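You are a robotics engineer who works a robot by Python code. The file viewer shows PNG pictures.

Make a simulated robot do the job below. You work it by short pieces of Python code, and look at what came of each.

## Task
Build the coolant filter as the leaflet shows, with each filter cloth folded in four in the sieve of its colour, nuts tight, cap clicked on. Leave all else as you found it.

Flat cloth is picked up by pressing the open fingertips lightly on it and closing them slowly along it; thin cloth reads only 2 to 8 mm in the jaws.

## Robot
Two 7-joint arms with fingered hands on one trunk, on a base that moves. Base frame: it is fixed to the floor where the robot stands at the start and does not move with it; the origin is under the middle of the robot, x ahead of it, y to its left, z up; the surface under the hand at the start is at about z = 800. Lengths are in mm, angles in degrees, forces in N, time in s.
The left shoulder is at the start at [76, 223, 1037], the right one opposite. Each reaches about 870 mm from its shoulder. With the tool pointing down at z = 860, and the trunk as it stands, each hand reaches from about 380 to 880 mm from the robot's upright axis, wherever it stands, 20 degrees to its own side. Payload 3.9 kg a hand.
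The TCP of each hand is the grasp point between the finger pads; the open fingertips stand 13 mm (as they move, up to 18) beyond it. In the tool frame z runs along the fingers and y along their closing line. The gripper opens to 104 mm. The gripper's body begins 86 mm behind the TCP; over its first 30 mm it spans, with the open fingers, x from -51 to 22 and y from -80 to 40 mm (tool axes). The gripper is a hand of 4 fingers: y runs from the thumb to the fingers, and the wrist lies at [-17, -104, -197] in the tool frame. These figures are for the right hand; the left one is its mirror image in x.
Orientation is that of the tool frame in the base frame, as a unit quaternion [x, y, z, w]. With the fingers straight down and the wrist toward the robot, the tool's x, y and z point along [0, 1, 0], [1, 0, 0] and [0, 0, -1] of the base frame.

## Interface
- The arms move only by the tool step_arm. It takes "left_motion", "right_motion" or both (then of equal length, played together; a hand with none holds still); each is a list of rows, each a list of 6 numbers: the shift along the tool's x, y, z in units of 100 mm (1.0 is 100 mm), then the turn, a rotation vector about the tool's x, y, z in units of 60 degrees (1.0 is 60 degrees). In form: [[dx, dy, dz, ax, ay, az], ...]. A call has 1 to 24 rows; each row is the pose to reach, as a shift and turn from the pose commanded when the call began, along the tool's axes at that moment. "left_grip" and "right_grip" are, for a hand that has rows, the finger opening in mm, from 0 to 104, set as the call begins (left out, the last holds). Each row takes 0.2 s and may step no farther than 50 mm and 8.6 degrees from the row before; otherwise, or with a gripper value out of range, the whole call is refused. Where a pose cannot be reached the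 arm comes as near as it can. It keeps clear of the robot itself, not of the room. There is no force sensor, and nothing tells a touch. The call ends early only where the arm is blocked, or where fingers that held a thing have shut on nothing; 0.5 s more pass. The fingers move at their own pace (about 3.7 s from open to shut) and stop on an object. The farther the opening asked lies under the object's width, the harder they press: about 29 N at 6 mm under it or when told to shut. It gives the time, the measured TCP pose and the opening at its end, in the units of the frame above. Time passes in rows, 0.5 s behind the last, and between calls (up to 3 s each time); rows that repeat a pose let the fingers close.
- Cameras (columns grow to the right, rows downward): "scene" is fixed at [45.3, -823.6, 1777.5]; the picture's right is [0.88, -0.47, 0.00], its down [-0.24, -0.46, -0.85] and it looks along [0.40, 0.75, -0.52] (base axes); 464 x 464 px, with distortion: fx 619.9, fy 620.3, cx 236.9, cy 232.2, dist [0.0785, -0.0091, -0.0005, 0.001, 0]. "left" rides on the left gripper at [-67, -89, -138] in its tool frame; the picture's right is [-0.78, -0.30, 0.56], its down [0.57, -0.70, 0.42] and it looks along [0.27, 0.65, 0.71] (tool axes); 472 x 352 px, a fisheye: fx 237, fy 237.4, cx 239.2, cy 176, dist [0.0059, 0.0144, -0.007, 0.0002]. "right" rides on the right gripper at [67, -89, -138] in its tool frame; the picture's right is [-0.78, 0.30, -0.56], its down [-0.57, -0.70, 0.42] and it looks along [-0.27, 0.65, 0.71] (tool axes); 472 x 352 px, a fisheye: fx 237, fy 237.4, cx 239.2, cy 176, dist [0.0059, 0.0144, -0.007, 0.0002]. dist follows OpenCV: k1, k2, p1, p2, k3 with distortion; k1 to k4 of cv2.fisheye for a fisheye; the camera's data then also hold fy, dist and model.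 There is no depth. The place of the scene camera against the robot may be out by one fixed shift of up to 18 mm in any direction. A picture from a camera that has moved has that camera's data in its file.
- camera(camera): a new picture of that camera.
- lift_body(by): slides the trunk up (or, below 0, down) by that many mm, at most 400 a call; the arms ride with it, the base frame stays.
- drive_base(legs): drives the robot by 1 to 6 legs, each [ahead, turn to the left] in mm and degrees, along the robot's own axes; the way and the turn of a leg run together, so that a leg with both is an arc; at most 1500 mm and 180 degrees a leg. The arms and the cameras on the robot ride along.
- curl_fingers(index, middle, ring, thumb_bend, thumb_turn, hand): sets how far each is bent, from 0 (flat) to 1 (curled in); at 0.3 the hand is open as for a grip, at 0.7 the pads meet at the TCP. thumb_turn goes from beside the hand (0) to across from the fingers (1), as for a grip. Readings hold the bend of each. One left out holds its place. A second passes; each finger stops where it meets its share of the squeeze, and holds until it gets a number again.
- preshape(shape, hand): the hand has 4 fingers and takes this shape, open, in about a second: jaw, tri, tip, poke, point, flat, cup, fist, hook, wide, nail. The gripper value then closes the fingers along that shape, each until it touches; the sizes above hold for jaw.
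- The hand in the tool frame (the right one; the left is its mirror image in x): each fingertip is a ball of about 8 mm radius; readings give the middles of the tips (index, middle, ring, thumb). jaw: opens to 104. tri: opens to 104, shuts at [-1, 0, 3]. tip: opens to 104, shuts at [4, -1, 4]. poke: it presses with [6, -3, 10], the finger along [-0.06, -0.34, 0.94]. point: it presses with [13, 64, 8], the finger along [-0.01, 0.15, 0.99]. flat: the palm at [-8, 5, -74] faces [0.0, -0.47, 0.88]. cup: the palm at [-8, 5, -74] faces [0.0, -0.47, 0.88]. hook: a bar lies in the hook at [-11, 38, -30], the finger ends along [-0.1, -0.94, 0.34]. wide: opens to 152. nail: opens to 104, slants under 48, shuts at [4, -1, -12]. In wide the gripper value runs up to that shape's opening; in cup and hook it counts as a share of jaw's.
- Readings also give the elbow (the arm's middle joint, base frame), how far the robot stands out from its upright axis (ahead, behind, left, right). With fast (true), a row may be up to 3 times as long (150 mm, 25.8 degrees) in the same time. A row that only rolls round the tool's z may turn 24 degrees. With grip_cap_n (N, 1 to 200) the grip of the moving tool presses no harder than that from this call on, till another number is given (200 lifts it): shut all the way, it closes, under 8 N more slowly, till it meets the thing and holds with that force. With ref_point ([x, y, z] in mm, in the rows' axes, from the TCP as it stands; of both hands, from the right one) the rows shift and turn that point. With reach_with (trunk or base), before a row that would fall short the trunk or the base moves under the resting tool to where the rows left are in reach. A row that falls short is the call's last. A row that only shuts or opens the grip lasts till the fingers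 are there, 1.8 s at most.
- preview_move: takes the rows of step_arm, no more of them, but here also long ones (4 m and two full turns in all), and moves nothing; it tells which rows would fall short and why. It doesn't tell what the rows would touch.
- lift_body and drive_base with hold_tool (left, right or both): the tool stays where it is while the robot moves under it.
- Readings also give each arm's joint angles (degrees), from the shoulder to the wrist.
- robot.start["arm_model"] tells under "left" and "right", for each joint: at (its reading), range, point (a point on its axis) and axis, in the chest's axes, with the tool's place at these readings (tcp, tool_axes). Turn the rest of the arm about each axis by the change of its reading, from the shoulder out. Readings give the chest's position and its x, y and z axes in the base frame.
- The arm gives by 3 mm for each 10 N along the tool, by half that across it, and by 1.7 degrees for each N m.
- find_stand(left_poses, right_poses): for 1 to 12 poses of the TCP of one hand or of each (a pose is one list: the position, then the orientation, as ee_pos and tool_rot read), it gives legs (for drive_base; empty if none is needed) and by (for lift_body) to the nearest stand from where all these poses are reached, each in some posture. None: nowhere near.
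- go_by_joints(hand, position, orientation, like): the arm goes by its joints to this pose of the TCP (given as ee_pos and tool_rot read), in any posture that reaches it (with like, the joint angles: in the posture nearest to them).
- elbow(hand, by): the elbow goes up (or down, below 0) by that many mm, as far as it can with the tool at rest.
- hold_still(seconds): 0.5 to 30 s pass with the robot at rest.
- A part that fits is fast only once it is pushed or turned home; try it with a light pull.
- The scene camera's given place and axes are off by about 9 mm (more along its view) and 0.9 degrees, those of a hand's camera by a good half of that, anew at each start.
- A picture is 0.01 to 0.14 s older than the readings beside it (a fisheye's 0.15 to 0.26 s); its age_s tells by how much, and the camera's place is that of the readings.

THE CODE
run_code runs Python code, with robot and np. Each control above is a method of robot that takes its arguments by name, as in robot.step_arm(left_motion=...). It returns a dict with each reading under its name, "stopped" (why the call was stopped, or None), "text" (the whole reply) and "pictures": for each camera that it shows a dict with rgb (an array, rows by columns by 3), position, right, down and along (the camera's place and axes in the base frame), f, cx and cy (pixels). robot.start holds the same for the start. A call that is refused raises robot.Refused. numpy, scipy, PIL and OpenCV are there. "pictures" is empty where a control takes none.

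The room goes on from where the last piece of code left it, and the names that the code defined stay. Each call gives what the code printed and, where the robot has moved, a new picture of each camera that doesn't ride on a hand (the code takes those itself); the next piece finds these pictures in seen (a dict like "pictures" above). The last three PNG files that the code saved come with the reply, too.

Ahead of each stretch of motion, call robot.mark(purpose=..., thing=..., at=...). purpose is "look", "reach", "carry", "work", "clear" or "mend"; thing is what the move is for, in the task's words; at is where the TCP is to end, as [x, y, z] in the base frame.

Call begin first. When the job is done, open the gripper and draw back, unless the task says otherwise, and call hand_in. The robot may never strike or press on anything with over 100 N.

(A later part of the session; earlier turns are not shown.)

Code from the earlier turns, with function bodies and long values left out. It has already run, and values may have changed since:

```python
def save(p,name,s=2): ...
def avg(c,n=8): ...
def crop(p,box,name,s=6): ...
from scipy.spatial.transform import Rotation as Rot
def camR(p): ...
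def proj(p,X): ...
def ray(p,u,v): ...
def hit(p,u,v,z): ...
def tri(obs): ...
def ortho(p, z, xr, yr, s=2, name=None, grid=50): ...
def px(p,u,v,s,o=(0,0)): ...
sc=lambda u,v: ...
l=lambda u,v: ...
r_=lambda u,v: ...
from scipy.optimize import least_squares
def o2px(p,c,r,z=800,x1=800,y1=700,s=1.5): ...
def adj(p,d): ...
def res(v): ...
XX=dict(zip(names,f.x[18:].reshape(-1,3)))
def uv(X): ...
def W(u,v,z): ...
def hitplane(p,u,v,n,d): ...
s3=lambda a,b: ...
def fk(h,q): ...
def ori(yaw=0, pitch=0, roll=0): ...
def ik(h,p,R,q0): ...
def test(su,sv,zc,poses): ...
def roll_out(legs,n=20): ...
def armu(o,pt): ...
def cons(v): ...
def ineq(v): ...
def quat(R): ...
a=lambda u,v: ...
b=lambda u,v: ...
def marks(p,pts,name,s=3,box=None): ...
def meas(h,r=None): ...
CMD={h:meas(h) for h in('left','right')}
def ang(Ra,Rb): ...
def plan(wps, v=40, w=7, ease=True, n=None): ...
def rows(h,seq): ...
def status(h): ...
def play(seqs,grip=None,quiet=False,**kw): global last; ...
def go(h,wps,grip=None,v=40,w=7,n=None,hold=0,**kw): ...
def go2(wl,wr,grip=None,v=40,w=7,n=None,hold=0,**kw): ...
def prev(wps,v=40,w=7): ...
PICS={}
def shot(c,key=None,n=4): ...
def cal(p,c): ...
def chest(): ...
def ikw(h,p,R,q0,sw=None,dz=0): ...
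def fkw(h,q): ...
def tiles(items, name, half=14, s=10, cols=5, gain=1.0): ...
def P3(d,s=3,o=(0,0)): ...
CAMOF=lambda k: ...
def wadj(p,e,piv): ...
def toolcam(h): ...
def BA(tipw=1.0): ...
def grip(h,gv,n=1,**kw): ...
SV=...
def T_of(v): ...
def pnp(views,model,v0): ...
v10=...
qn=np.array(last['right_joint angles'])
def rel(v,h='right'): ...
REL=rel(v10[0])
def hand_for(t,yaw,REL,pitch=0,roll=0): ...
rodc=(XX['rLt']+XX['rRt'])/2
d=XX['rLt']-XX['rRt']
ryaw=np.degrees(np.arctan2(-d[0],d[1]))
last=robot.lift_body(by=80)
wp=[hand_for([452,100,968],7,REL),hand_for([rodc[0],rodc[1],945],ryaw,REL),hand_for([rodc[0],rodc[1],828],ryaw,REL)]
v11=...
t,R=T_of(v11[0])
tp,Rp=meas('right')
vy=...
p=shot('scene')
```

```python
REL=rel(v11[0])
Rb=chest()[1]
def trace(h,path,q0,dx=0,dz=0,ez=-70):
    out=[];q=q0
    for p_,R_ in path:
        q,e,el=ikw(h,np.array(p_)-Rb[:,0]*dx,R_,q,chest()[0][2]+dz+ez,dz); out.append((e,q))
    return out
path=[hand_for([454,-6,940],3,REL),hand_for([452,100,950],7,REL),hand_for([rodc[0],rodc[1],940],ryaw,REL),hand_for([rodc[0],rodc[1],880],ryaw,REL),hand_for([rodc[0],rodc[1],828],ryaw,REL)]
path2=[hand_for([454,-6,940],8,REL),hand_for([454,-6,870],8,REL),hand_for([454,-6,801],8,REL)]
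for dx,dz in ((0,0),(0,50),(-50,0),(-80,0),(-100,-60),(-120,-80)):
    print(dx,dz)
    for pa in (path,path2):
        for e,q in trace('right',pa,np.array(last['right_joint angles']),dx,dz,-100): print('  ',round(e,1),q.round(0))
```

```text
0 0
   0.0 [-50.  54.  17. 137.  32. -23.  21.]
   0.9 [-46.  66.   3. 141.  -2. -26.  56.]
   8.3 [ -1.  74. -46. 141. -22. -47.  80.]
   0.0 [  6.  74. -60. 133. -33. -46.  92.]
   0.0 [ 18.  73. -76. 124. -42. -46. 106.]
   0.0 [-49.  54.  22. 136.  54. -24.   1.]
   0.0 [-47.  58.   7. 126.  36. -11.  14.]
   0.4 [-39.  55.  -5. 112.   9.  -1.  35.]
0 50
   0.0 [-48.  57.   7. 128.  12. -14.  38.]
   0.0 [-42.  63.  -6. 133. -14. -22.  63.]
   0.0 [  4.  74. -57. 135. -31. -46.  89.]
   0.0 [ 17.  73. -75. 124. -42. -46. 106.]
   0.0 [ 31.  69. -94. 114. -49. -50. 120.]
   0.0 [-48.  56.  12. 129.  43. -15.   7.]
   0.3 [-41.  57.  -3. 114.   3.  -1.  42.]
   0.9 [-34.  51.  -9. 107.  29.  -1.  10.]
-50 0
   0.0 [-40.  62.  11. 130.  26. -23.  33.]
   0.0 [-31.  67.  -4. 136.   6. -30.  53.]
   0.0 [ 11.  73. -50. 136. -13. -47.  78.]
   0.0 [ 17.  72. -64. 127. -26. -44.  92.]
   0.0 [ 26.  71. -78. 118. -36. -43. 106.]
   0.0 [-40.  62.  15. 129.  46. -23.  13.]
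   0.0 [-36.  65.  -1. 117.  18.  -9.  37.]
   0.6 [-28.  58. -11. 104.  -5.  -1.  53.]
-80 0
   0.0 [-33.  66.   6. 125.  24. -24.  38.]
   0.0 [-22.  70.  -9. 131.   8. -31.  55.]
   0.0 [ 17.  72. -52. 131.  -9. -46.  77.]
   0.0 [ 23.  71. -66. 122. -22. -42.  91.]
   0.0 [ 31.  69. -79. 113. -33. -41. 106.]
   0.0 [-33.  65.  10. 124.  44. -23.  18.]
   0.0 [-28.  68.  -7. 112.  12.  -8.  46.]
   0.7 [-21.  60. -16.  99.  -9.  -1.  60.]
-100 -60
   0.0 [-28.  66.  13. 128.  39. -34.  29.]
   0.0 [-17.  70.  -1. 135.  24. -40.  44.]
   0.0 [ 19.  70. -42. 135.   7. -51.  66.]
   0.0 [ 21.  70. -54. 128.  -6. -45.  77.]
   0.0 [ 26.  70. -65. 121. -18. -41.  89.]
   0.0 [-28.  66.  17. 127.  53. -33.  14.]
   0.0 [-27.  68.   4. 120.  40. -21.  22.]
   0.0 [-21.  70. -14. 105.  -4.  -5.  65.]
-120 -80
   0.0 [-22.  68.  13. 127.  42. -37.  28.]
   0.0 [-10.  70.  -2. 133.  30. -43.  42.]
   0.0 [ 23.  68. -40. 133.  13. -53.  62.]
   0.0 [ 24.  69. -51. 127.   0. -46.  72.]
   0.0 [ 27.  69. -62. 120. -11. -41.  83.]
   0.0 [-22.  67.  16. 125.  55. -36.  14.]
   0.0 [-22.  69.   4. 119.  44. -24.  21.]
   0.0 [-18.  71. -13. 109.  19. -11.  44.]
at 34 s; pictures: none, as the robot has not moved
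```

```python
robot.mark(purpose="carry",thing="red sieve",at=[364,244,845])
last=robot.lift_body(by=55,hold_tool='both'); print(last['stopped'])
for h in CMD: CMD[h]=meas(h)
print(status('right'),last['chest position'],last['right_fingertips'])
p=shot('right','R12'); marks(cal(p,'right'),{n:meas('right')[0]+meas('right')[1]@(REL[0]+REL[1]@SV[n]) for n in SV},'a.png')
wp=[hand_for([454,30,966],3,REL,pitch=6),hand_for([451,140,958],8,REL),hand_for([rodc[0],rodc[1],948],ryaw,REL),hand_for([rodc[0],rodc[1],828],ryaw,REL)]
prev({'right':wp})
```

```text
None
right p=[372.4 -19.2 993.3] uv=[366.9 -66.4 993.3] err=[0. 0. 0.] aerr=0.0 gap=0.0 q=[-41.2, 74.2, 17.5, 132.5, 49.7, -46.7, 31.9] elbow=[-62.9, -148.0, 1241.0] [-93.4, 348.3, 1288.6] [[7.3, 8.4, 3.8], [-12.1, 6.1, 4.0], [-30.2, 5.2, 0.8], [0.4, -5.4, 2.3]]
14 rows; every row is in reach
right fingertips at the last pose, as now bent (base frame): [[368.0, 254.0, 846.0], [373.0, 236.0, 845.0], [378.0, 218.0, 848.0], [357.0, 243.0, 842.0]]
at 35 s; pictures: scene, a.png
```

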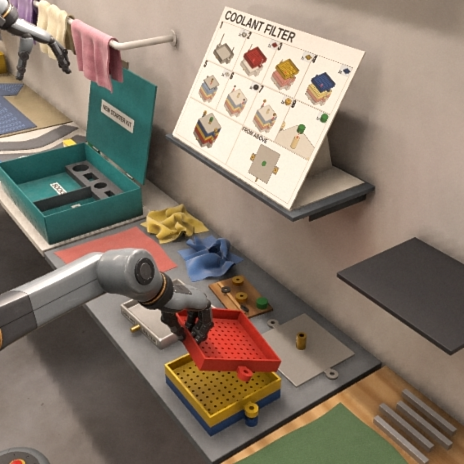

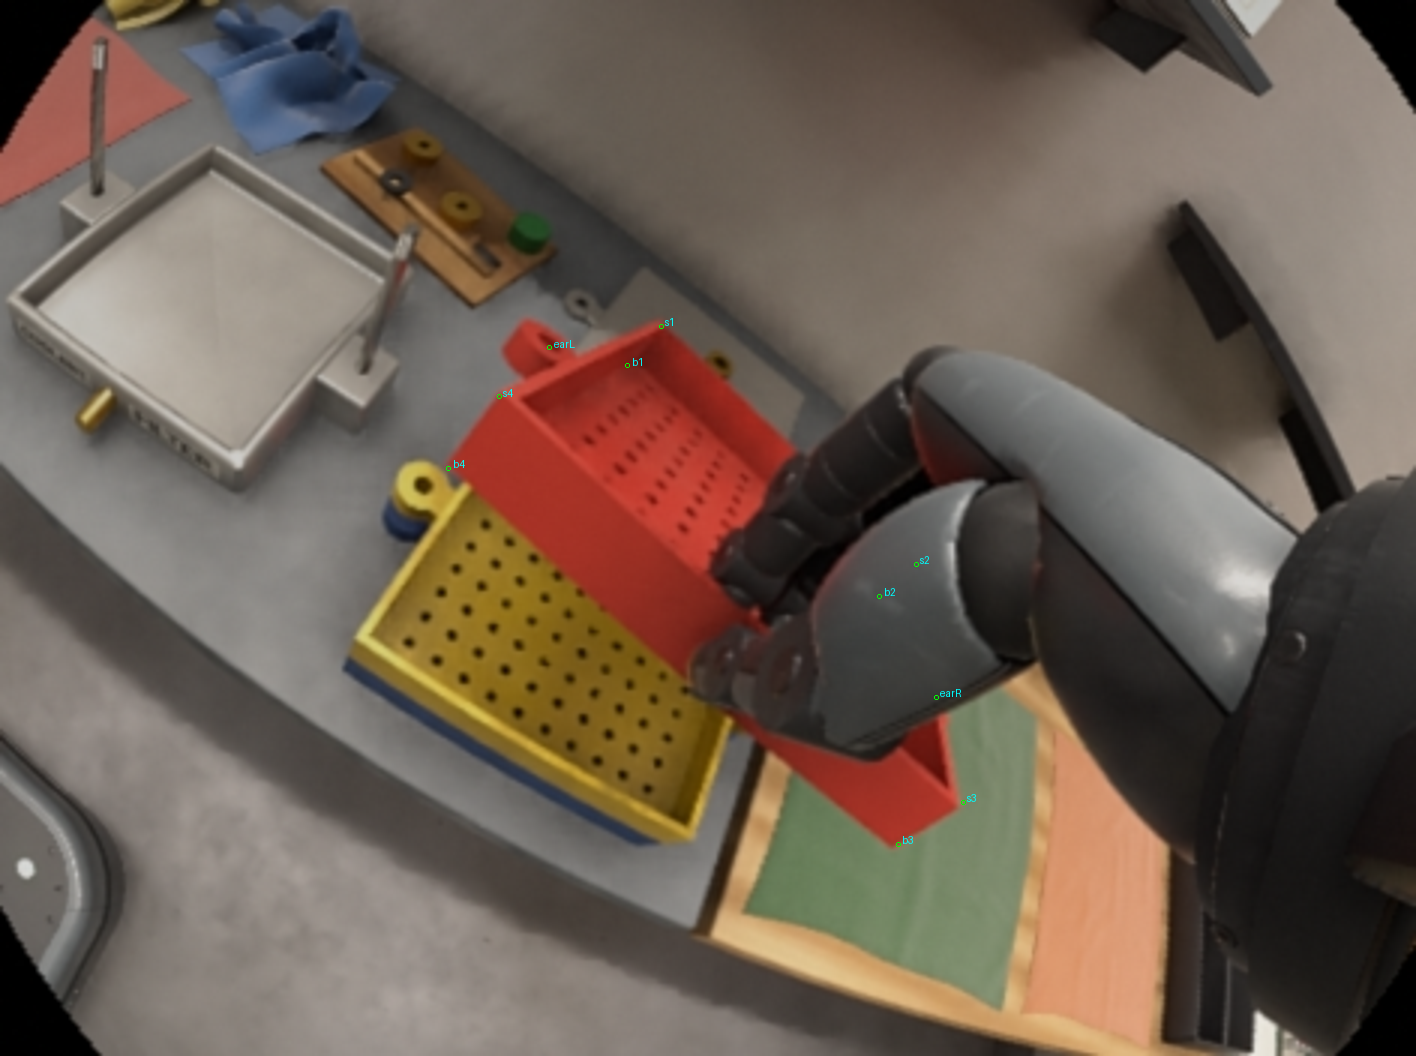

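```python
go('right',[hand_for([452,15,962],7,REL)],v=20,w=5)
print(last['right_fingertips'])
def heldmarks(p,REL,model,extra={},name='a.png',h='right',**kw):
    t,R=p['tcp']; pts={n:t+R@(REL[0]+REL[1]@np.array(model[n],float)) for n in model}; pts.update(extra); marks(cal(p,h),pts,name,**kw)
p=shot('right','R13'); heldmarks(p,REL,SV,{n:XX[n] for n in('rLt','rRt','rLb','rRb')})
```

```text
right p=[364.5   3.5 979.4] uv=[362.  -42.8 979.4] err=[-0.7 -0.2  0.8] aerr=0.2 gap=0.0 q=[-48.5, 55.1, 11.1, 133.5, 31.7, -17.9, 18.0] elbow=[-141.2, -105.1, 1186.0]
[[7.3, 8.4, 3.8], [-12.1, 6.1, 4.0], [-30.2, 5.2, 0.8], [1.1, -6.5, 2.9]]
at 37 s; pictures: scene, a.png
```

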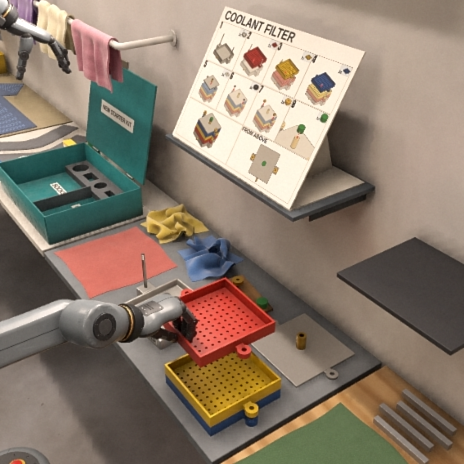

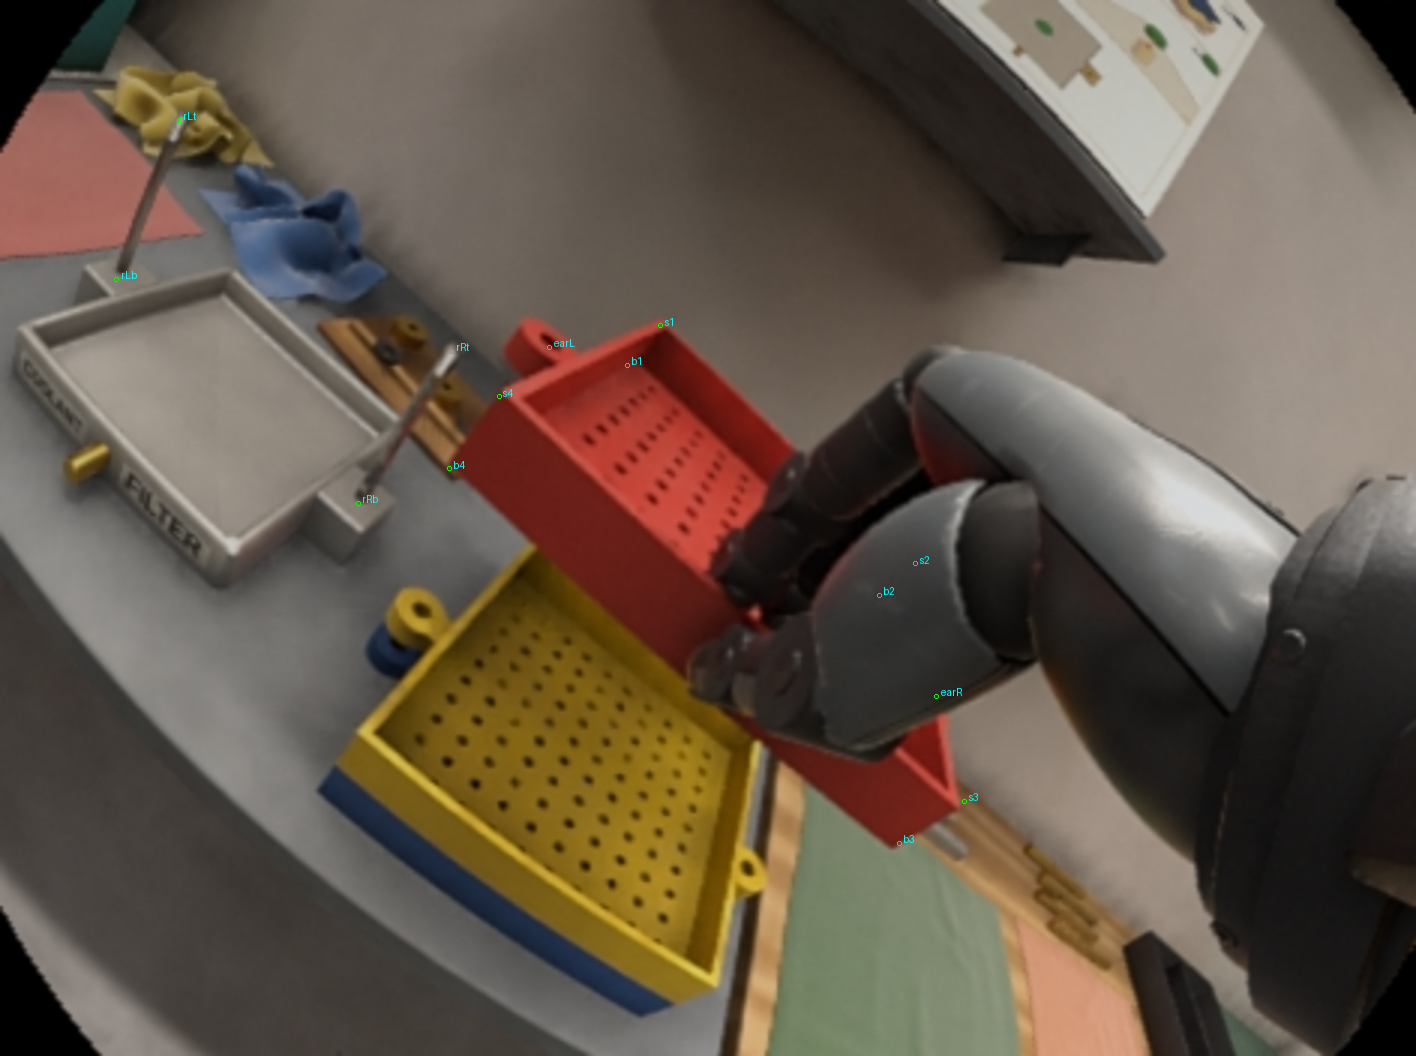

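```python
v13=pnp([(cal(PICS['R13'],'right'),P3(dict(s1=(661,319),s4=(501,393),s3=(960,801),earL=(547,340),b4=(453,463),b3=(894,849))))],SV,[454,15,962,7,0,0]); print(v13)
REL=rel(v13[0])
robot.mark(purpose="carry",thing="red sieve",at=[364,244,845])
wr=[hand_for([450,150,957],10.5,REL),hand_for([rodc[0],rodc[1],944],ryaw,REL)]
wl=[(W(440,660,1120),ori(7.3)),(W(450,590,990),ori(7.3))]
prev({'left':wl,'right':wr})
go2(wl,wr,grip={'left':40},v=30,w=5)
rods={n:XX[n] for n in('rLt','rRt','rLb','rRb')}
p=shot('right','R14'); heldmarks(p,REL,SV,rods)
p=shot('left','L14'); marks(cal(p,'left'),XX,'b.png')
p=shot('scene','S14',8); marks(cal(p,'scene'),rods,'c.png',s=9,box=(100,225,240,345))
```

```text
(array([450.62367568,  16.49295722, 963.28605046,   7.9639127 ,  -0.22785253,   1.29370963]), np.float64(0.7220298829532412))
9 rows; every row is in reach
left fingertips at the last pose, as now bent (base frame): [[431.0, 638.0, 988.0], [429.0, 661.0, 987.0], [426.0, 685.0, 991.0], [311.0, 635.0, 990.0]]
right fingertips at the last pose, as now bent (base frame): [[369.0, 254.0, 961.0], [373.0, 236.0, 961.0], [378.0, 218.0, 965.0], [357.0, 242.0, 957.0]]
left p=[371.  642.2 991. ] uv=[449.6 589.9 991. ] err=[-0.4 -0.2  1. ] aerr=0.3 gap=39.1 q=[4.5, 62.9, -26.7, 133.6, 26.0, -72.0, 56.5] elbow=[-29.0, 831.2, 1148.9]
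right p=[362.  244.2 961.7] uv=[390.1 196.2 961.7] err=[-1.7  0.7  1.2] aerr=0.2 gap=0.0 q=[-26.7, 23.4, -28.2, 136.3, -12.4, -43.7, 19.4] elbow=[-106.0, 25.9, 1039.1]
at 40 s; pictures: scene, a.png, b.png, c.png
```

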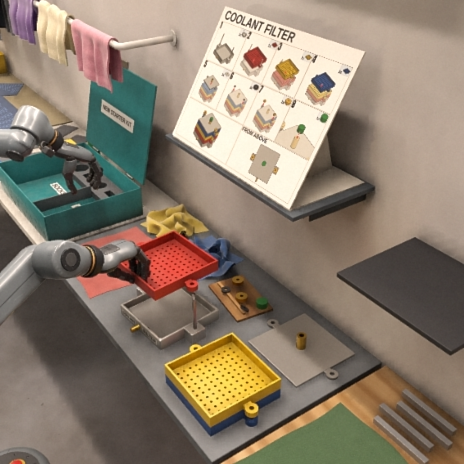

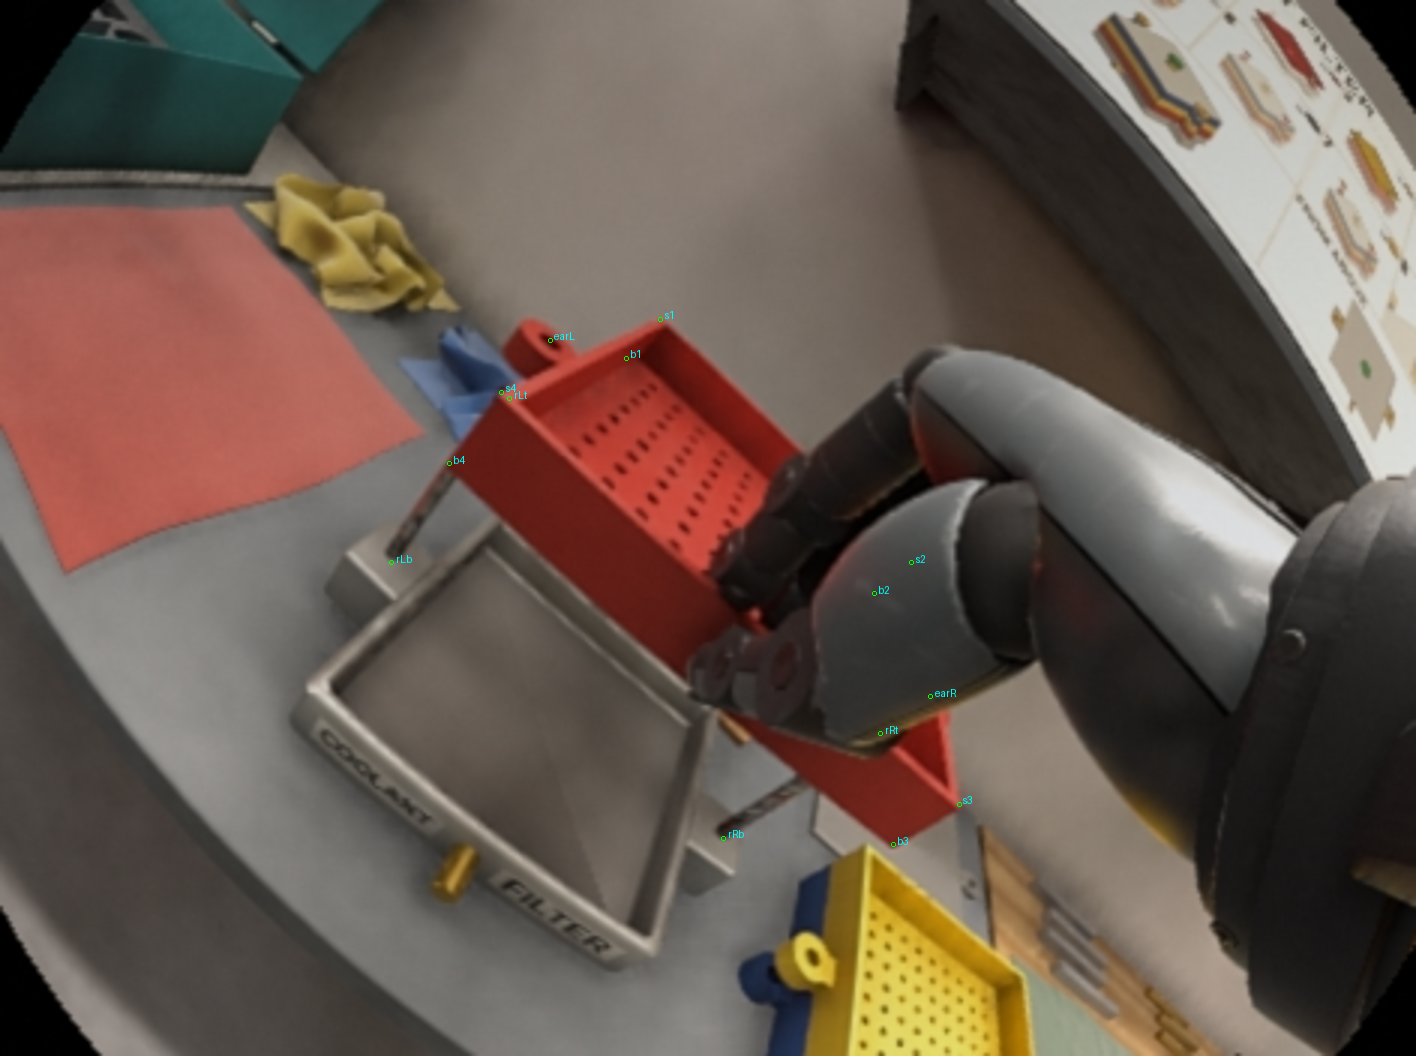

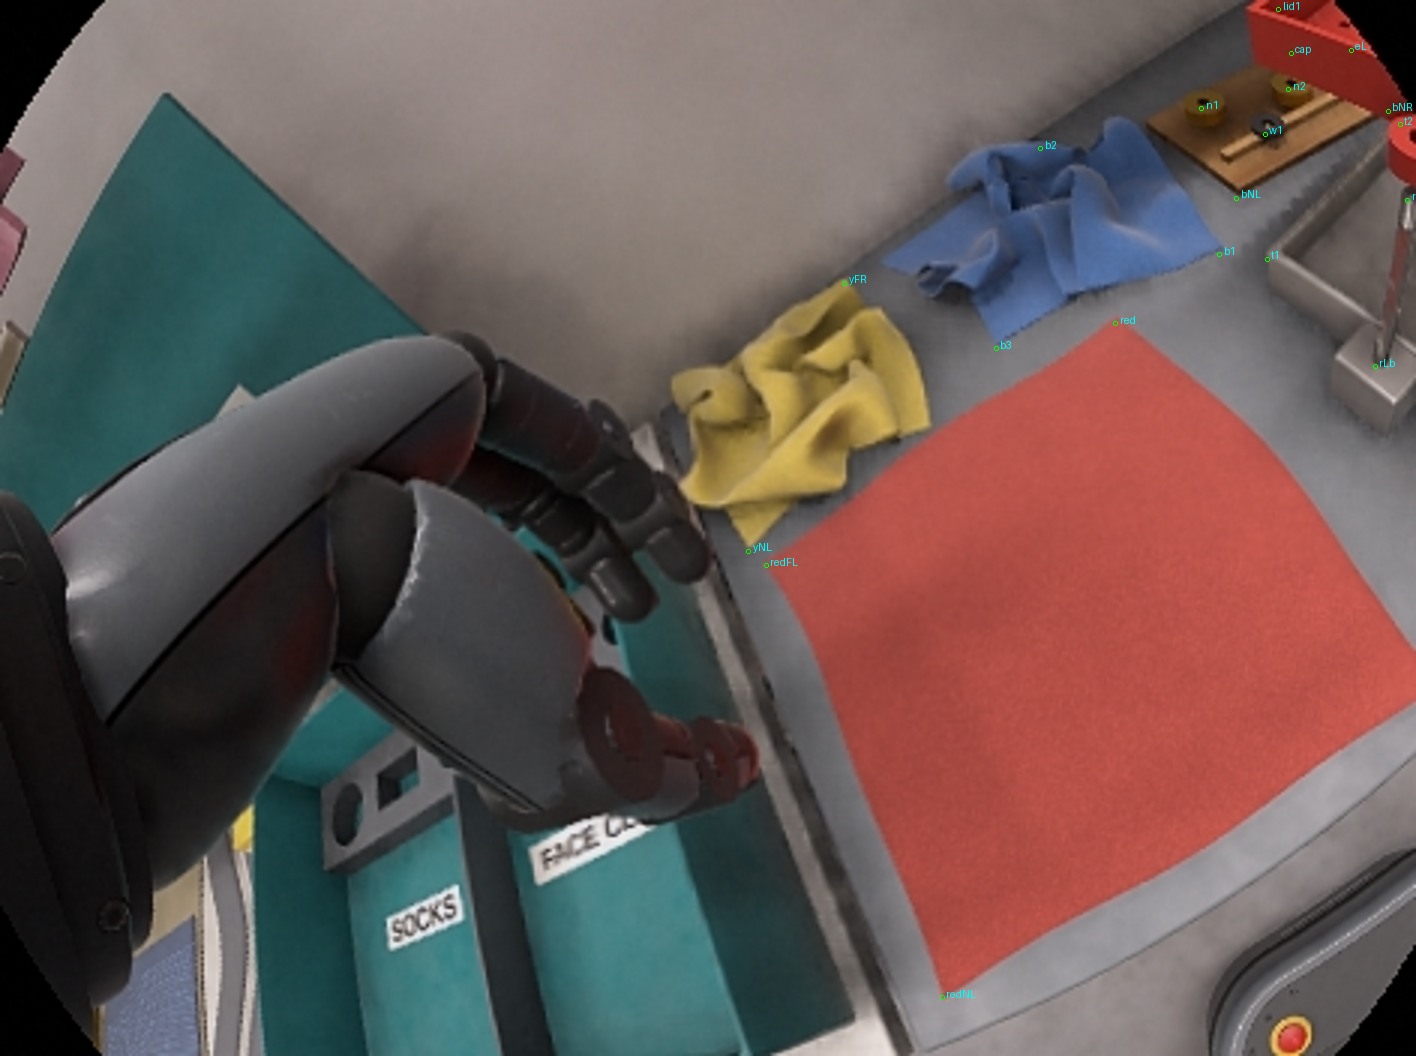

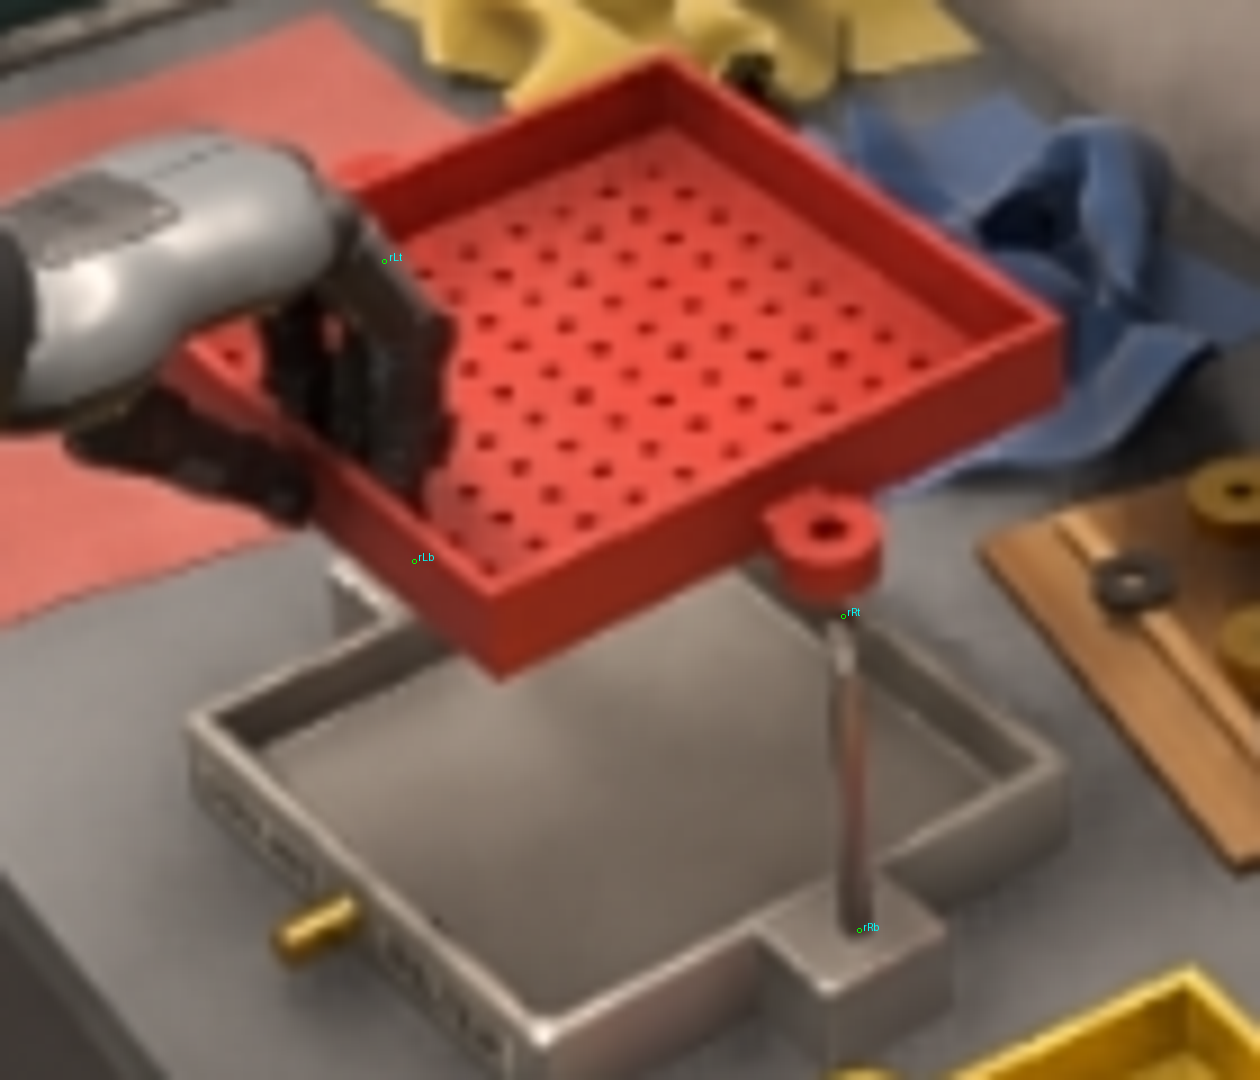

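```python
pR=cal(PICS['R14'],'right'); pL=cal(PICS['L14'],'left'); pS=cal(PICS['S14'],'scene')
def held(REL,X,h='right'): t,R=meas(h); return t+R@(REL[0]+REL[1]@np.array(X,float))
it=[('R earL',pR,proj(pR,held(REL,SV['earL']))[0]),('R rLb',pR,proj(pR,XX['rLb'])[0]),('R rLmid',pR,proj(pR,XX['rLb']+[0,0,55])[0]),('R rRb',pR,proj(pR,XX['rRb'])[0]),('R rRmid',pR,proj(pR,XX['rRb']+[0,0,50])[0]),
('R s1',pR,proj(pR,held(REL,SV['s1']))[0]),('R s4',pR,proj(pR,held(REL,SV['s4']))[0]),('R s3',pR,proj(pR,held(REL,SV['s3']))[0]),('R b3',pR,proj(pR,held(REL,SV['b3']))[0]),('R b4',pR,proj(pR,held(REL,SV['b4']))[0]),
('S earR',pS,proj(pS,held(REL,SV['earR']))[0]),('S rRt',pS,proj(pS,XX['rRt'])[0]),('S rRb',pS,proj(pS,XX['rRb'])[0]),('L rLt',pL,proj(pL,XX['rLt'])[0]-[0,8]),('L rLb',pL,proj(pL,XX['rLb'])[0])]
tiles(it,'a.png',gain=1.3)
```

```text
at 40 s; pictures: a.png
```

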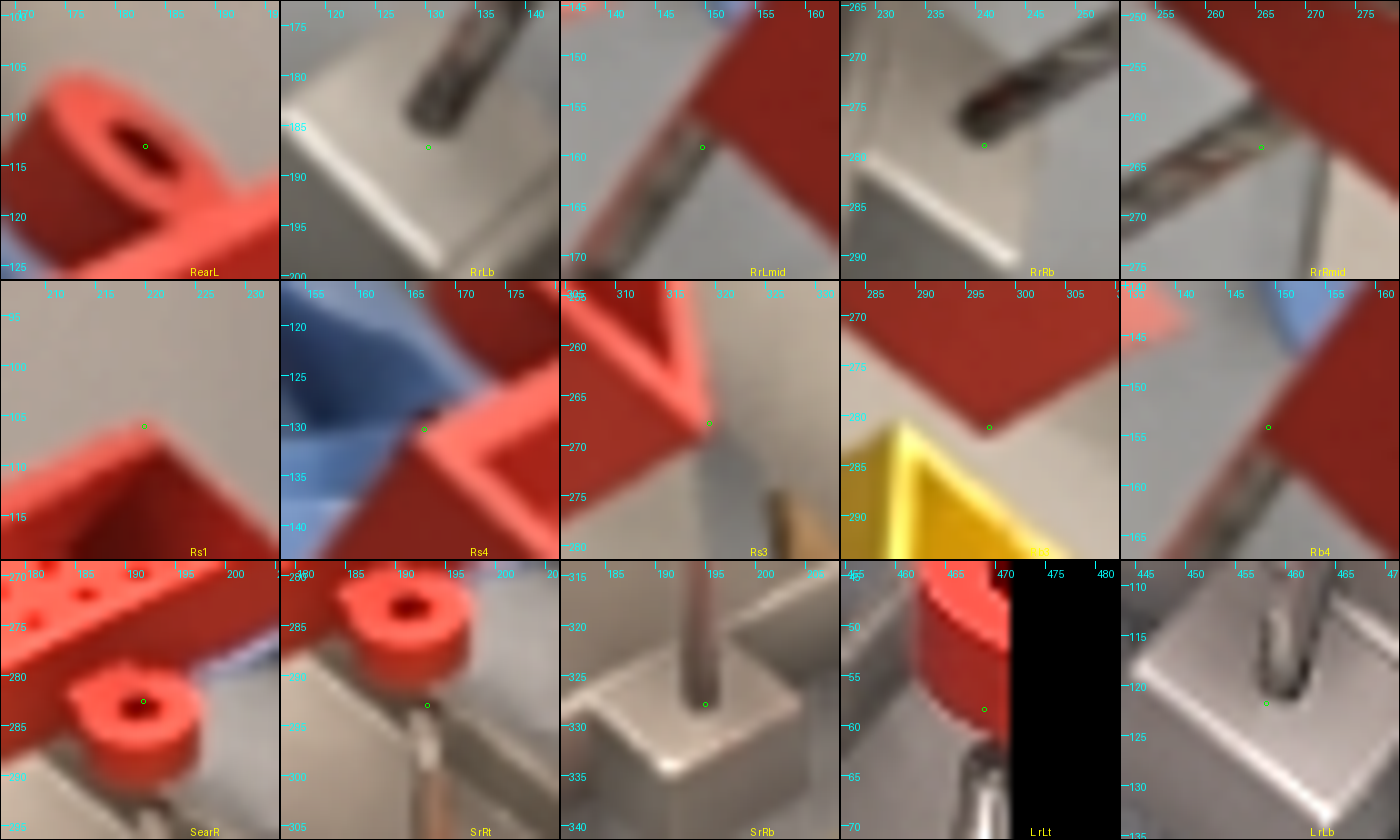

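```python
def lat(p,hole,rodpx,X):
    # offset (mm) of the hole to the left of the rod's vertical plane, and that direction
    az=lambda w: np.arctan2(w[1],w[0])
    dist=np.linalg.norm((np.array(X)-p['position'])[:2]); a0=az(ray(p,*hole))
    offs=[dist*np.sin(a0-az(ray(p,*q))) for q in rodpx]
    n=np.array([-np.sin(a0),np.cos(a0)]); return np.round(offs,2),n.round(3)
print('R left',lat(pR,(182.9,113.4),[(130.8,183.7),(144.7,164.5)],XX['rLt']))
print('S right',lat(pS,(191.5,283.2),[(194.5,327.5),(193.9,303.5),(192.9,293.7)],XX['rRt']))
# joint fit: camera poses from landmarks, then the sieve
def refit(p,ob_,sg=(3,3,3,.4,.4,.4)):
    ns=list(ob_); piv=np.array(p['position'])
    f=lambda e: np.r_[((proj(wadj(p,e,piv),[XX[n] for n in ns])-np.array([ob_[n] for n in ns]))/0.5).ravel(),e/np.array(sg)]
    s=least_squares(f,np.zeros(6),loss='soft_l1'); print('refit',s.x.round(2),dict(zip(ns,(np.linalg.norm(s.fun[:-6].reshape(-1,2),axis=1)*.5).round(1))))
    return wadj(p,s.x,piv)
oR=P3(dict(red=(423,435),redNR=(66,574),redFL=(237,208),yNL=(245,203),yFR=(460,310),b3=(400,358),t4=(309,690),t3=(655,950),lid4=(811,827),eR=(969,888)))
oR.update(rLb=(130.8,183.7),rRb=(241.1,276.1))
qR=refit(pR,oR)
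oS=P3(dict(s1=(664,51),s2=(1062,317),s3=(493,594),b3=(499,682),b2=(1061,400)),9,(100,225)); oS['earR']=(191.5,283.2)
oRs=dict(earL=(182.9,113.4),s1=(220.3,105.8),s4=(165.8,130.7),s3=(319.5,268.6),b3=(296.9,282.3),b4=(148.4,155.3))
v14=pnp([(qR,oRs),(pS,oS)],SV,[448,263,944,12,0,0]); print(v14)
t,R=T_of(v14[0]); print(R@SV['earL']+t-XX['rLt'],R@SV['earR']+t-XX['rRt'])
v14b=pnp([(qR,oRs)],SV,[448,263,944,12,0,0]); print(v14b)
```

```text
R left (array([-0.75,  0.05]), array([-0.418,  0.908]))
S right (array([1.84, 3.07, 1.92]), array([-0.925,  0.381]))
refit [-1.72  0.34 -0.87 -0.54  0.13 -0.25] {'red': np.float64(1.2), 'redNR': np.float64(0.7), 'redFL': np.float64(1.9), 'yNL': np.float64(0.5), 'yFR': np.float64(0.1), 'b3': np.float64(0.9), 't4': np.float64(1.2), 't3': np.float64(1.0), 'lid4': np.float64(0.9), 'eR': np.float64(1.8), 'rLb': np.float64(0.6), 'rRb': np.float64(0.8)}
(array([444.95019531, 262.29019406, 944.20033835,  12.52682408,  -0.56470934,  -0.5482611 ]), np.float64(0.4246853424051653))
[-3.35502617 -0.82515212 26.35624379] [-4.05071817 -0.7883264  28.38186094]
(array([443.97858261, 262.07735268, 944.10197379,  12.35485211,  -0.24721088,  -0.44206027]), np.float64(0.2285685226219643))
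at 40 s; pictures: none, as the robot has not moved
```

```python
def nudge(h,d=(0,0,0),rot=(0,0,0),about=None):
    p,R=CMD[h]; Q=Rot.from_rotvec(np.radians(rot)).as_matrix(); a=p if about is None else np.array(about,float)
    return a+Q@(p-a)+np.array(d,float),Q@R
ctr=np.array(v14[0][:3])
go2([(W(440,560,985),ori(-15))],[nudge('right',(3.0,1.4,-9),(0.45,0.3,0.15),ctr)],v=15)
def look3(tag):
    global pR,pL,pS
    pR=cal(shot('right','R'+tag),'right'); pL=cal(shot('left','L'+tag),'left'); pS=cal(shot('scene','S'+tag,8),'scene')
def sievetiles(SVm=SV):
    it=[('R earL',pR,proj(pR,held(REL,SVm['earL']))[0]),('R rLb',pR,proj(pR,XX['rLb'])[0]),('S earR',pS,proj(pS,held(REL,SVm['earR']))[0]+[0,4]),('S rRb',pS,proj(pS,XX['rRb'])[0]),
    ('L earL',pL,proj(pL,held(REL,SVm['earL']))[0]),('L rLt',pL,proj(pL,XX['rLt']-[0,0,10])[0]),('L rLb',pL,proj(pL,XX['rLb'])[0]),('R rLmid',pR,proj(pR,XX['rLb']+[0,0,45])[0])]
    tiles(it,'a.png',half=16,s=11,cols=4,gain=1.2)
look3('15'); sievetiles(); save(pL,'b.png',3)
```

```text
left p=[365.6 611.2 986. ] uv=[440.3 559.8 986. ] err=[ 0.3 -0.2  1. ] aerr=0.3 gap=39.1 q=[5.6, 67.3, -27.6, 134.1, 37.8, -60.2, 36.8] elbow=[-28.0, 841.1, 1169.0]
right p=[365.3 245.2 952.6] uv=[393.5 196.8 952.6] err=[-1.6  0.7  0.8] aerr=0.5 gap=0.0 q=[-26.4, 23.6, -28.0, 134.6, -11.5, -41.9, 19.4] elbow=[-103.9, 26.0, 1039.2]
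at 41 s; pictures: scene, a.png, b.png
```

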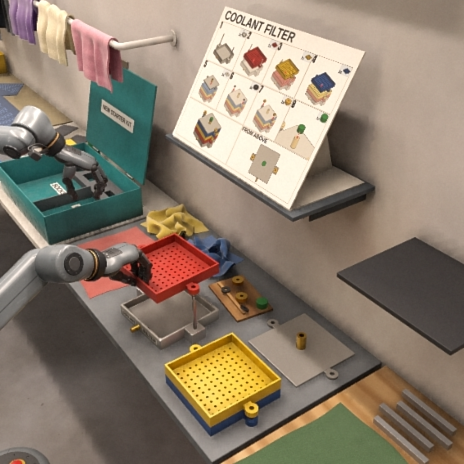

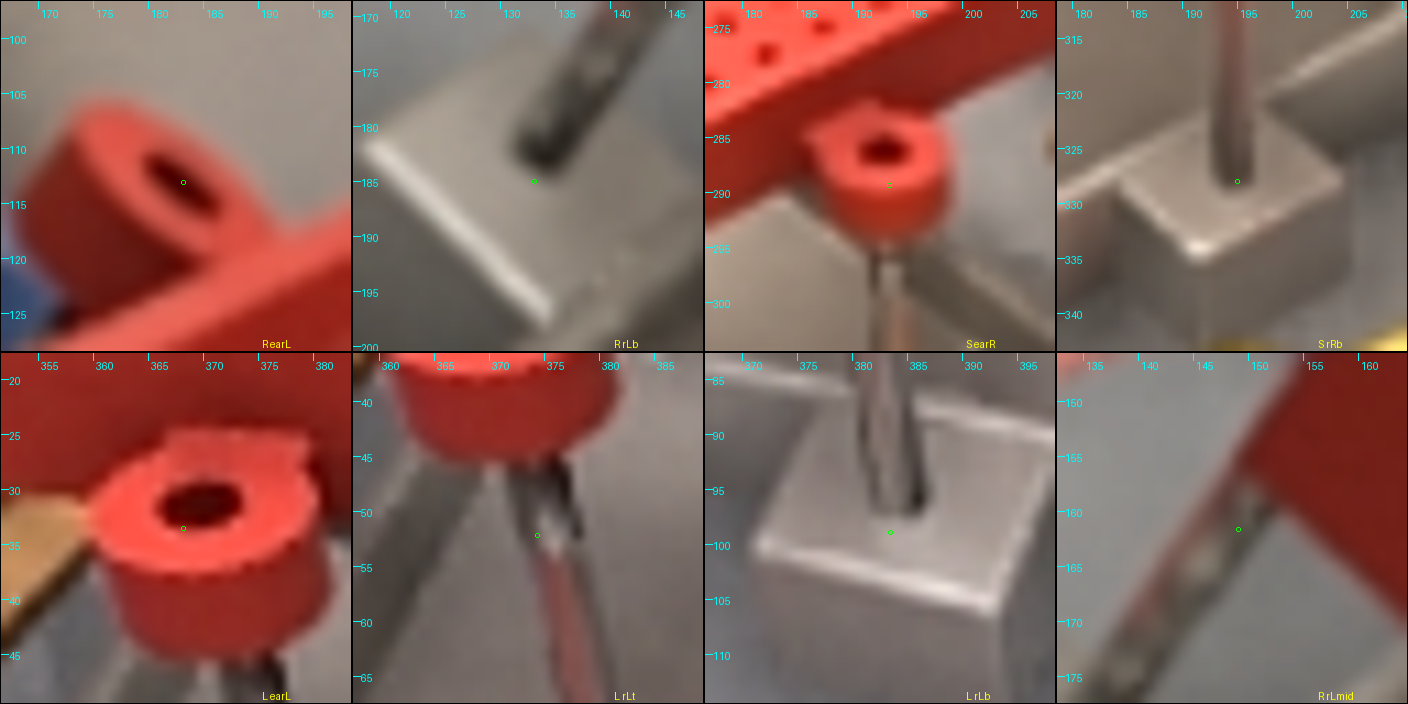

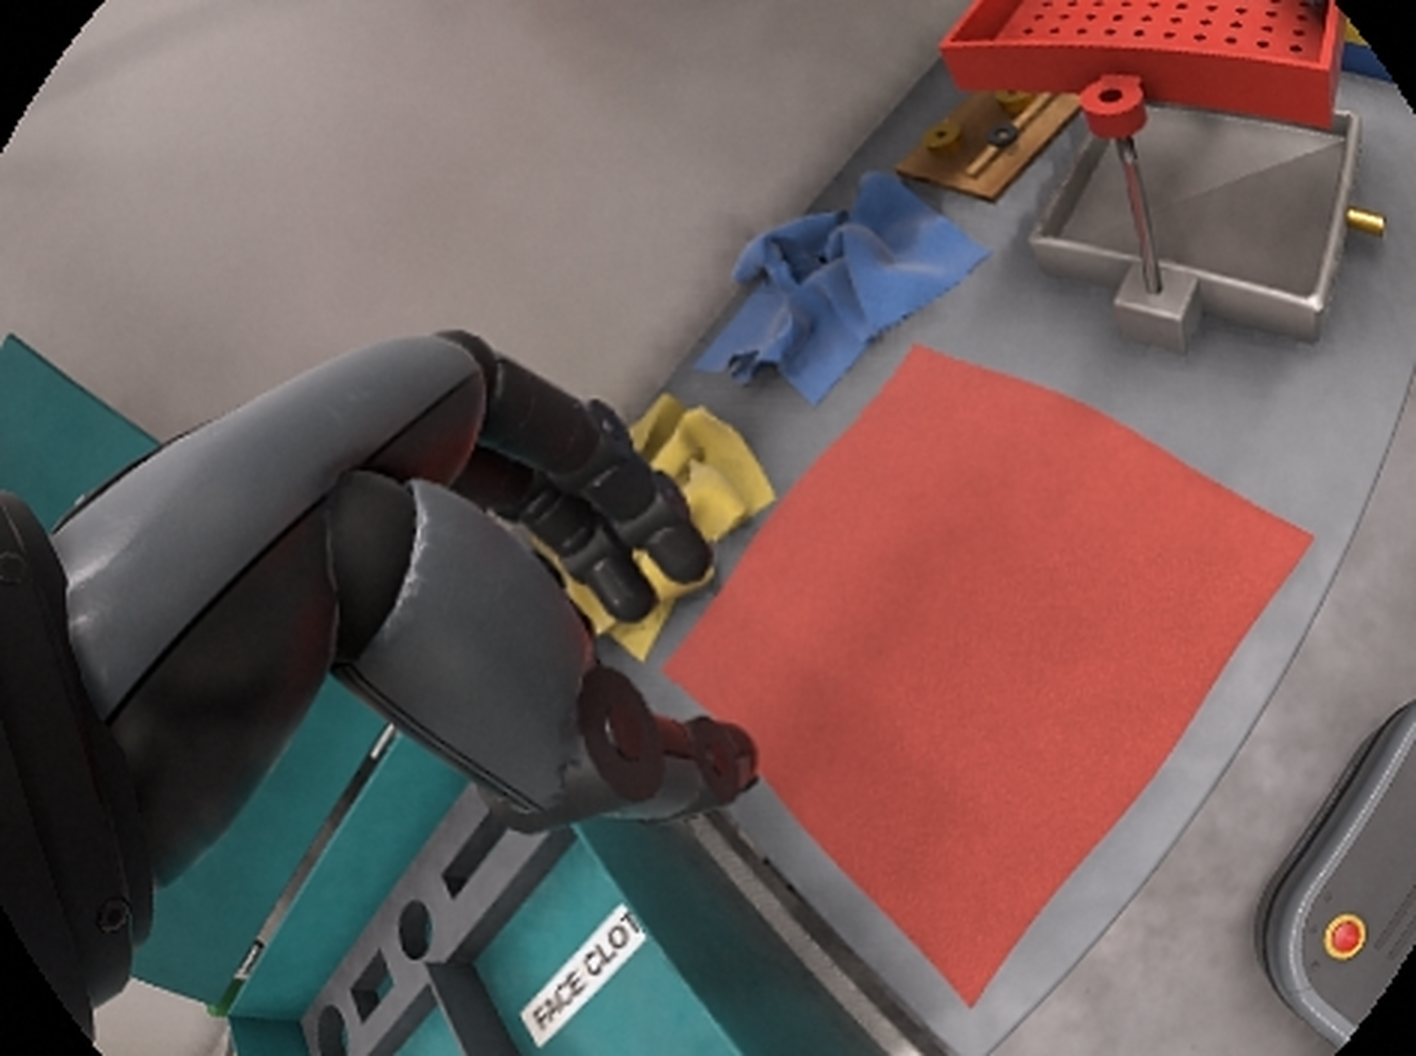

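```python
def solve3(ms):
    # ms: (offset,n,point); returns shift and yaw (about rodc) of the held part
    A=[[n[0],n[1],(-n[0]*(X[1]-rodc[1])+n[1]*(X[0]-rodc[0]))*np.pi/180] for o,n,X in ms]
    return np.linalg.lstsq(np.array(A),np.array([o for o,n,X in ms]),rcond=None)[0]
m1=lat(pR,(183.0,113.3),[(133.9,181.7),(143.5,168.1)],XX['rLt'])
m2=lat(pS,(192.9,286.3),[(194.5,327.5),(193.6,302.5),(193.2,297.1)],XX['rRt'])
m3=lat(pL,(369.7,31.5),[(384.1,96.0),(378.0,62.6),(375.1,49.0)],XX['rLt'])
print(m1,m2,m3)
print(solve3([(m1[0].mean(),m1[1],XX['rLt']),(m2[0].mean(),m2[1],XX['rRt']),(m3[0][1:].mean(),m3[1],XX['rLt'])]))
```

```text
(array([0.33, 0.74]), array([-0.429,  0.903])) (array([-0.85, -0.18, -0.48]), array([-0.924,  0.383])) (array([0.84, 0.95, 1.16]), array([0.781, 0.625]))
[0.7897525  0.92910474 0.08944069]
at 41 s; pictures: none, as the robot has not moved
```

```python
a=nudge('right',(-0.8,-0.9,-3),(0,0,-0.09),rodc); 
go('right',[a,(a[0]+[0,0,-17],a[1])],v=4)
print(last['right_fingertips'])
look3('16')
crop(pL,(290,0,472,130),'a.png',7); heldmarks(PICS['R16'],REL,SV,rods,'b.png',s=3); crop(pS,(100,225,240,345),'c.png',8)
```

```text
right p=[364.6 243.6 932.1] uv=[392.6 195.3 932.1] err=[-1.4 -0.2  0.3] aerr=0.6 gap=0.0 q=[-27.4, 22.7, -27.9, 131.5, -12.4, -38.2, 19.4] elbow=[-110.0, 30.1, 1038.8]
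[[7.6, 7.7, 4.1], [-12.1, 6.1, 4.0], [-30.2, 5.2, 0.8], [-1.0, -7.2, 1.4]]
at 43 s; pictures: scene, a.png, b.png, c.png
```

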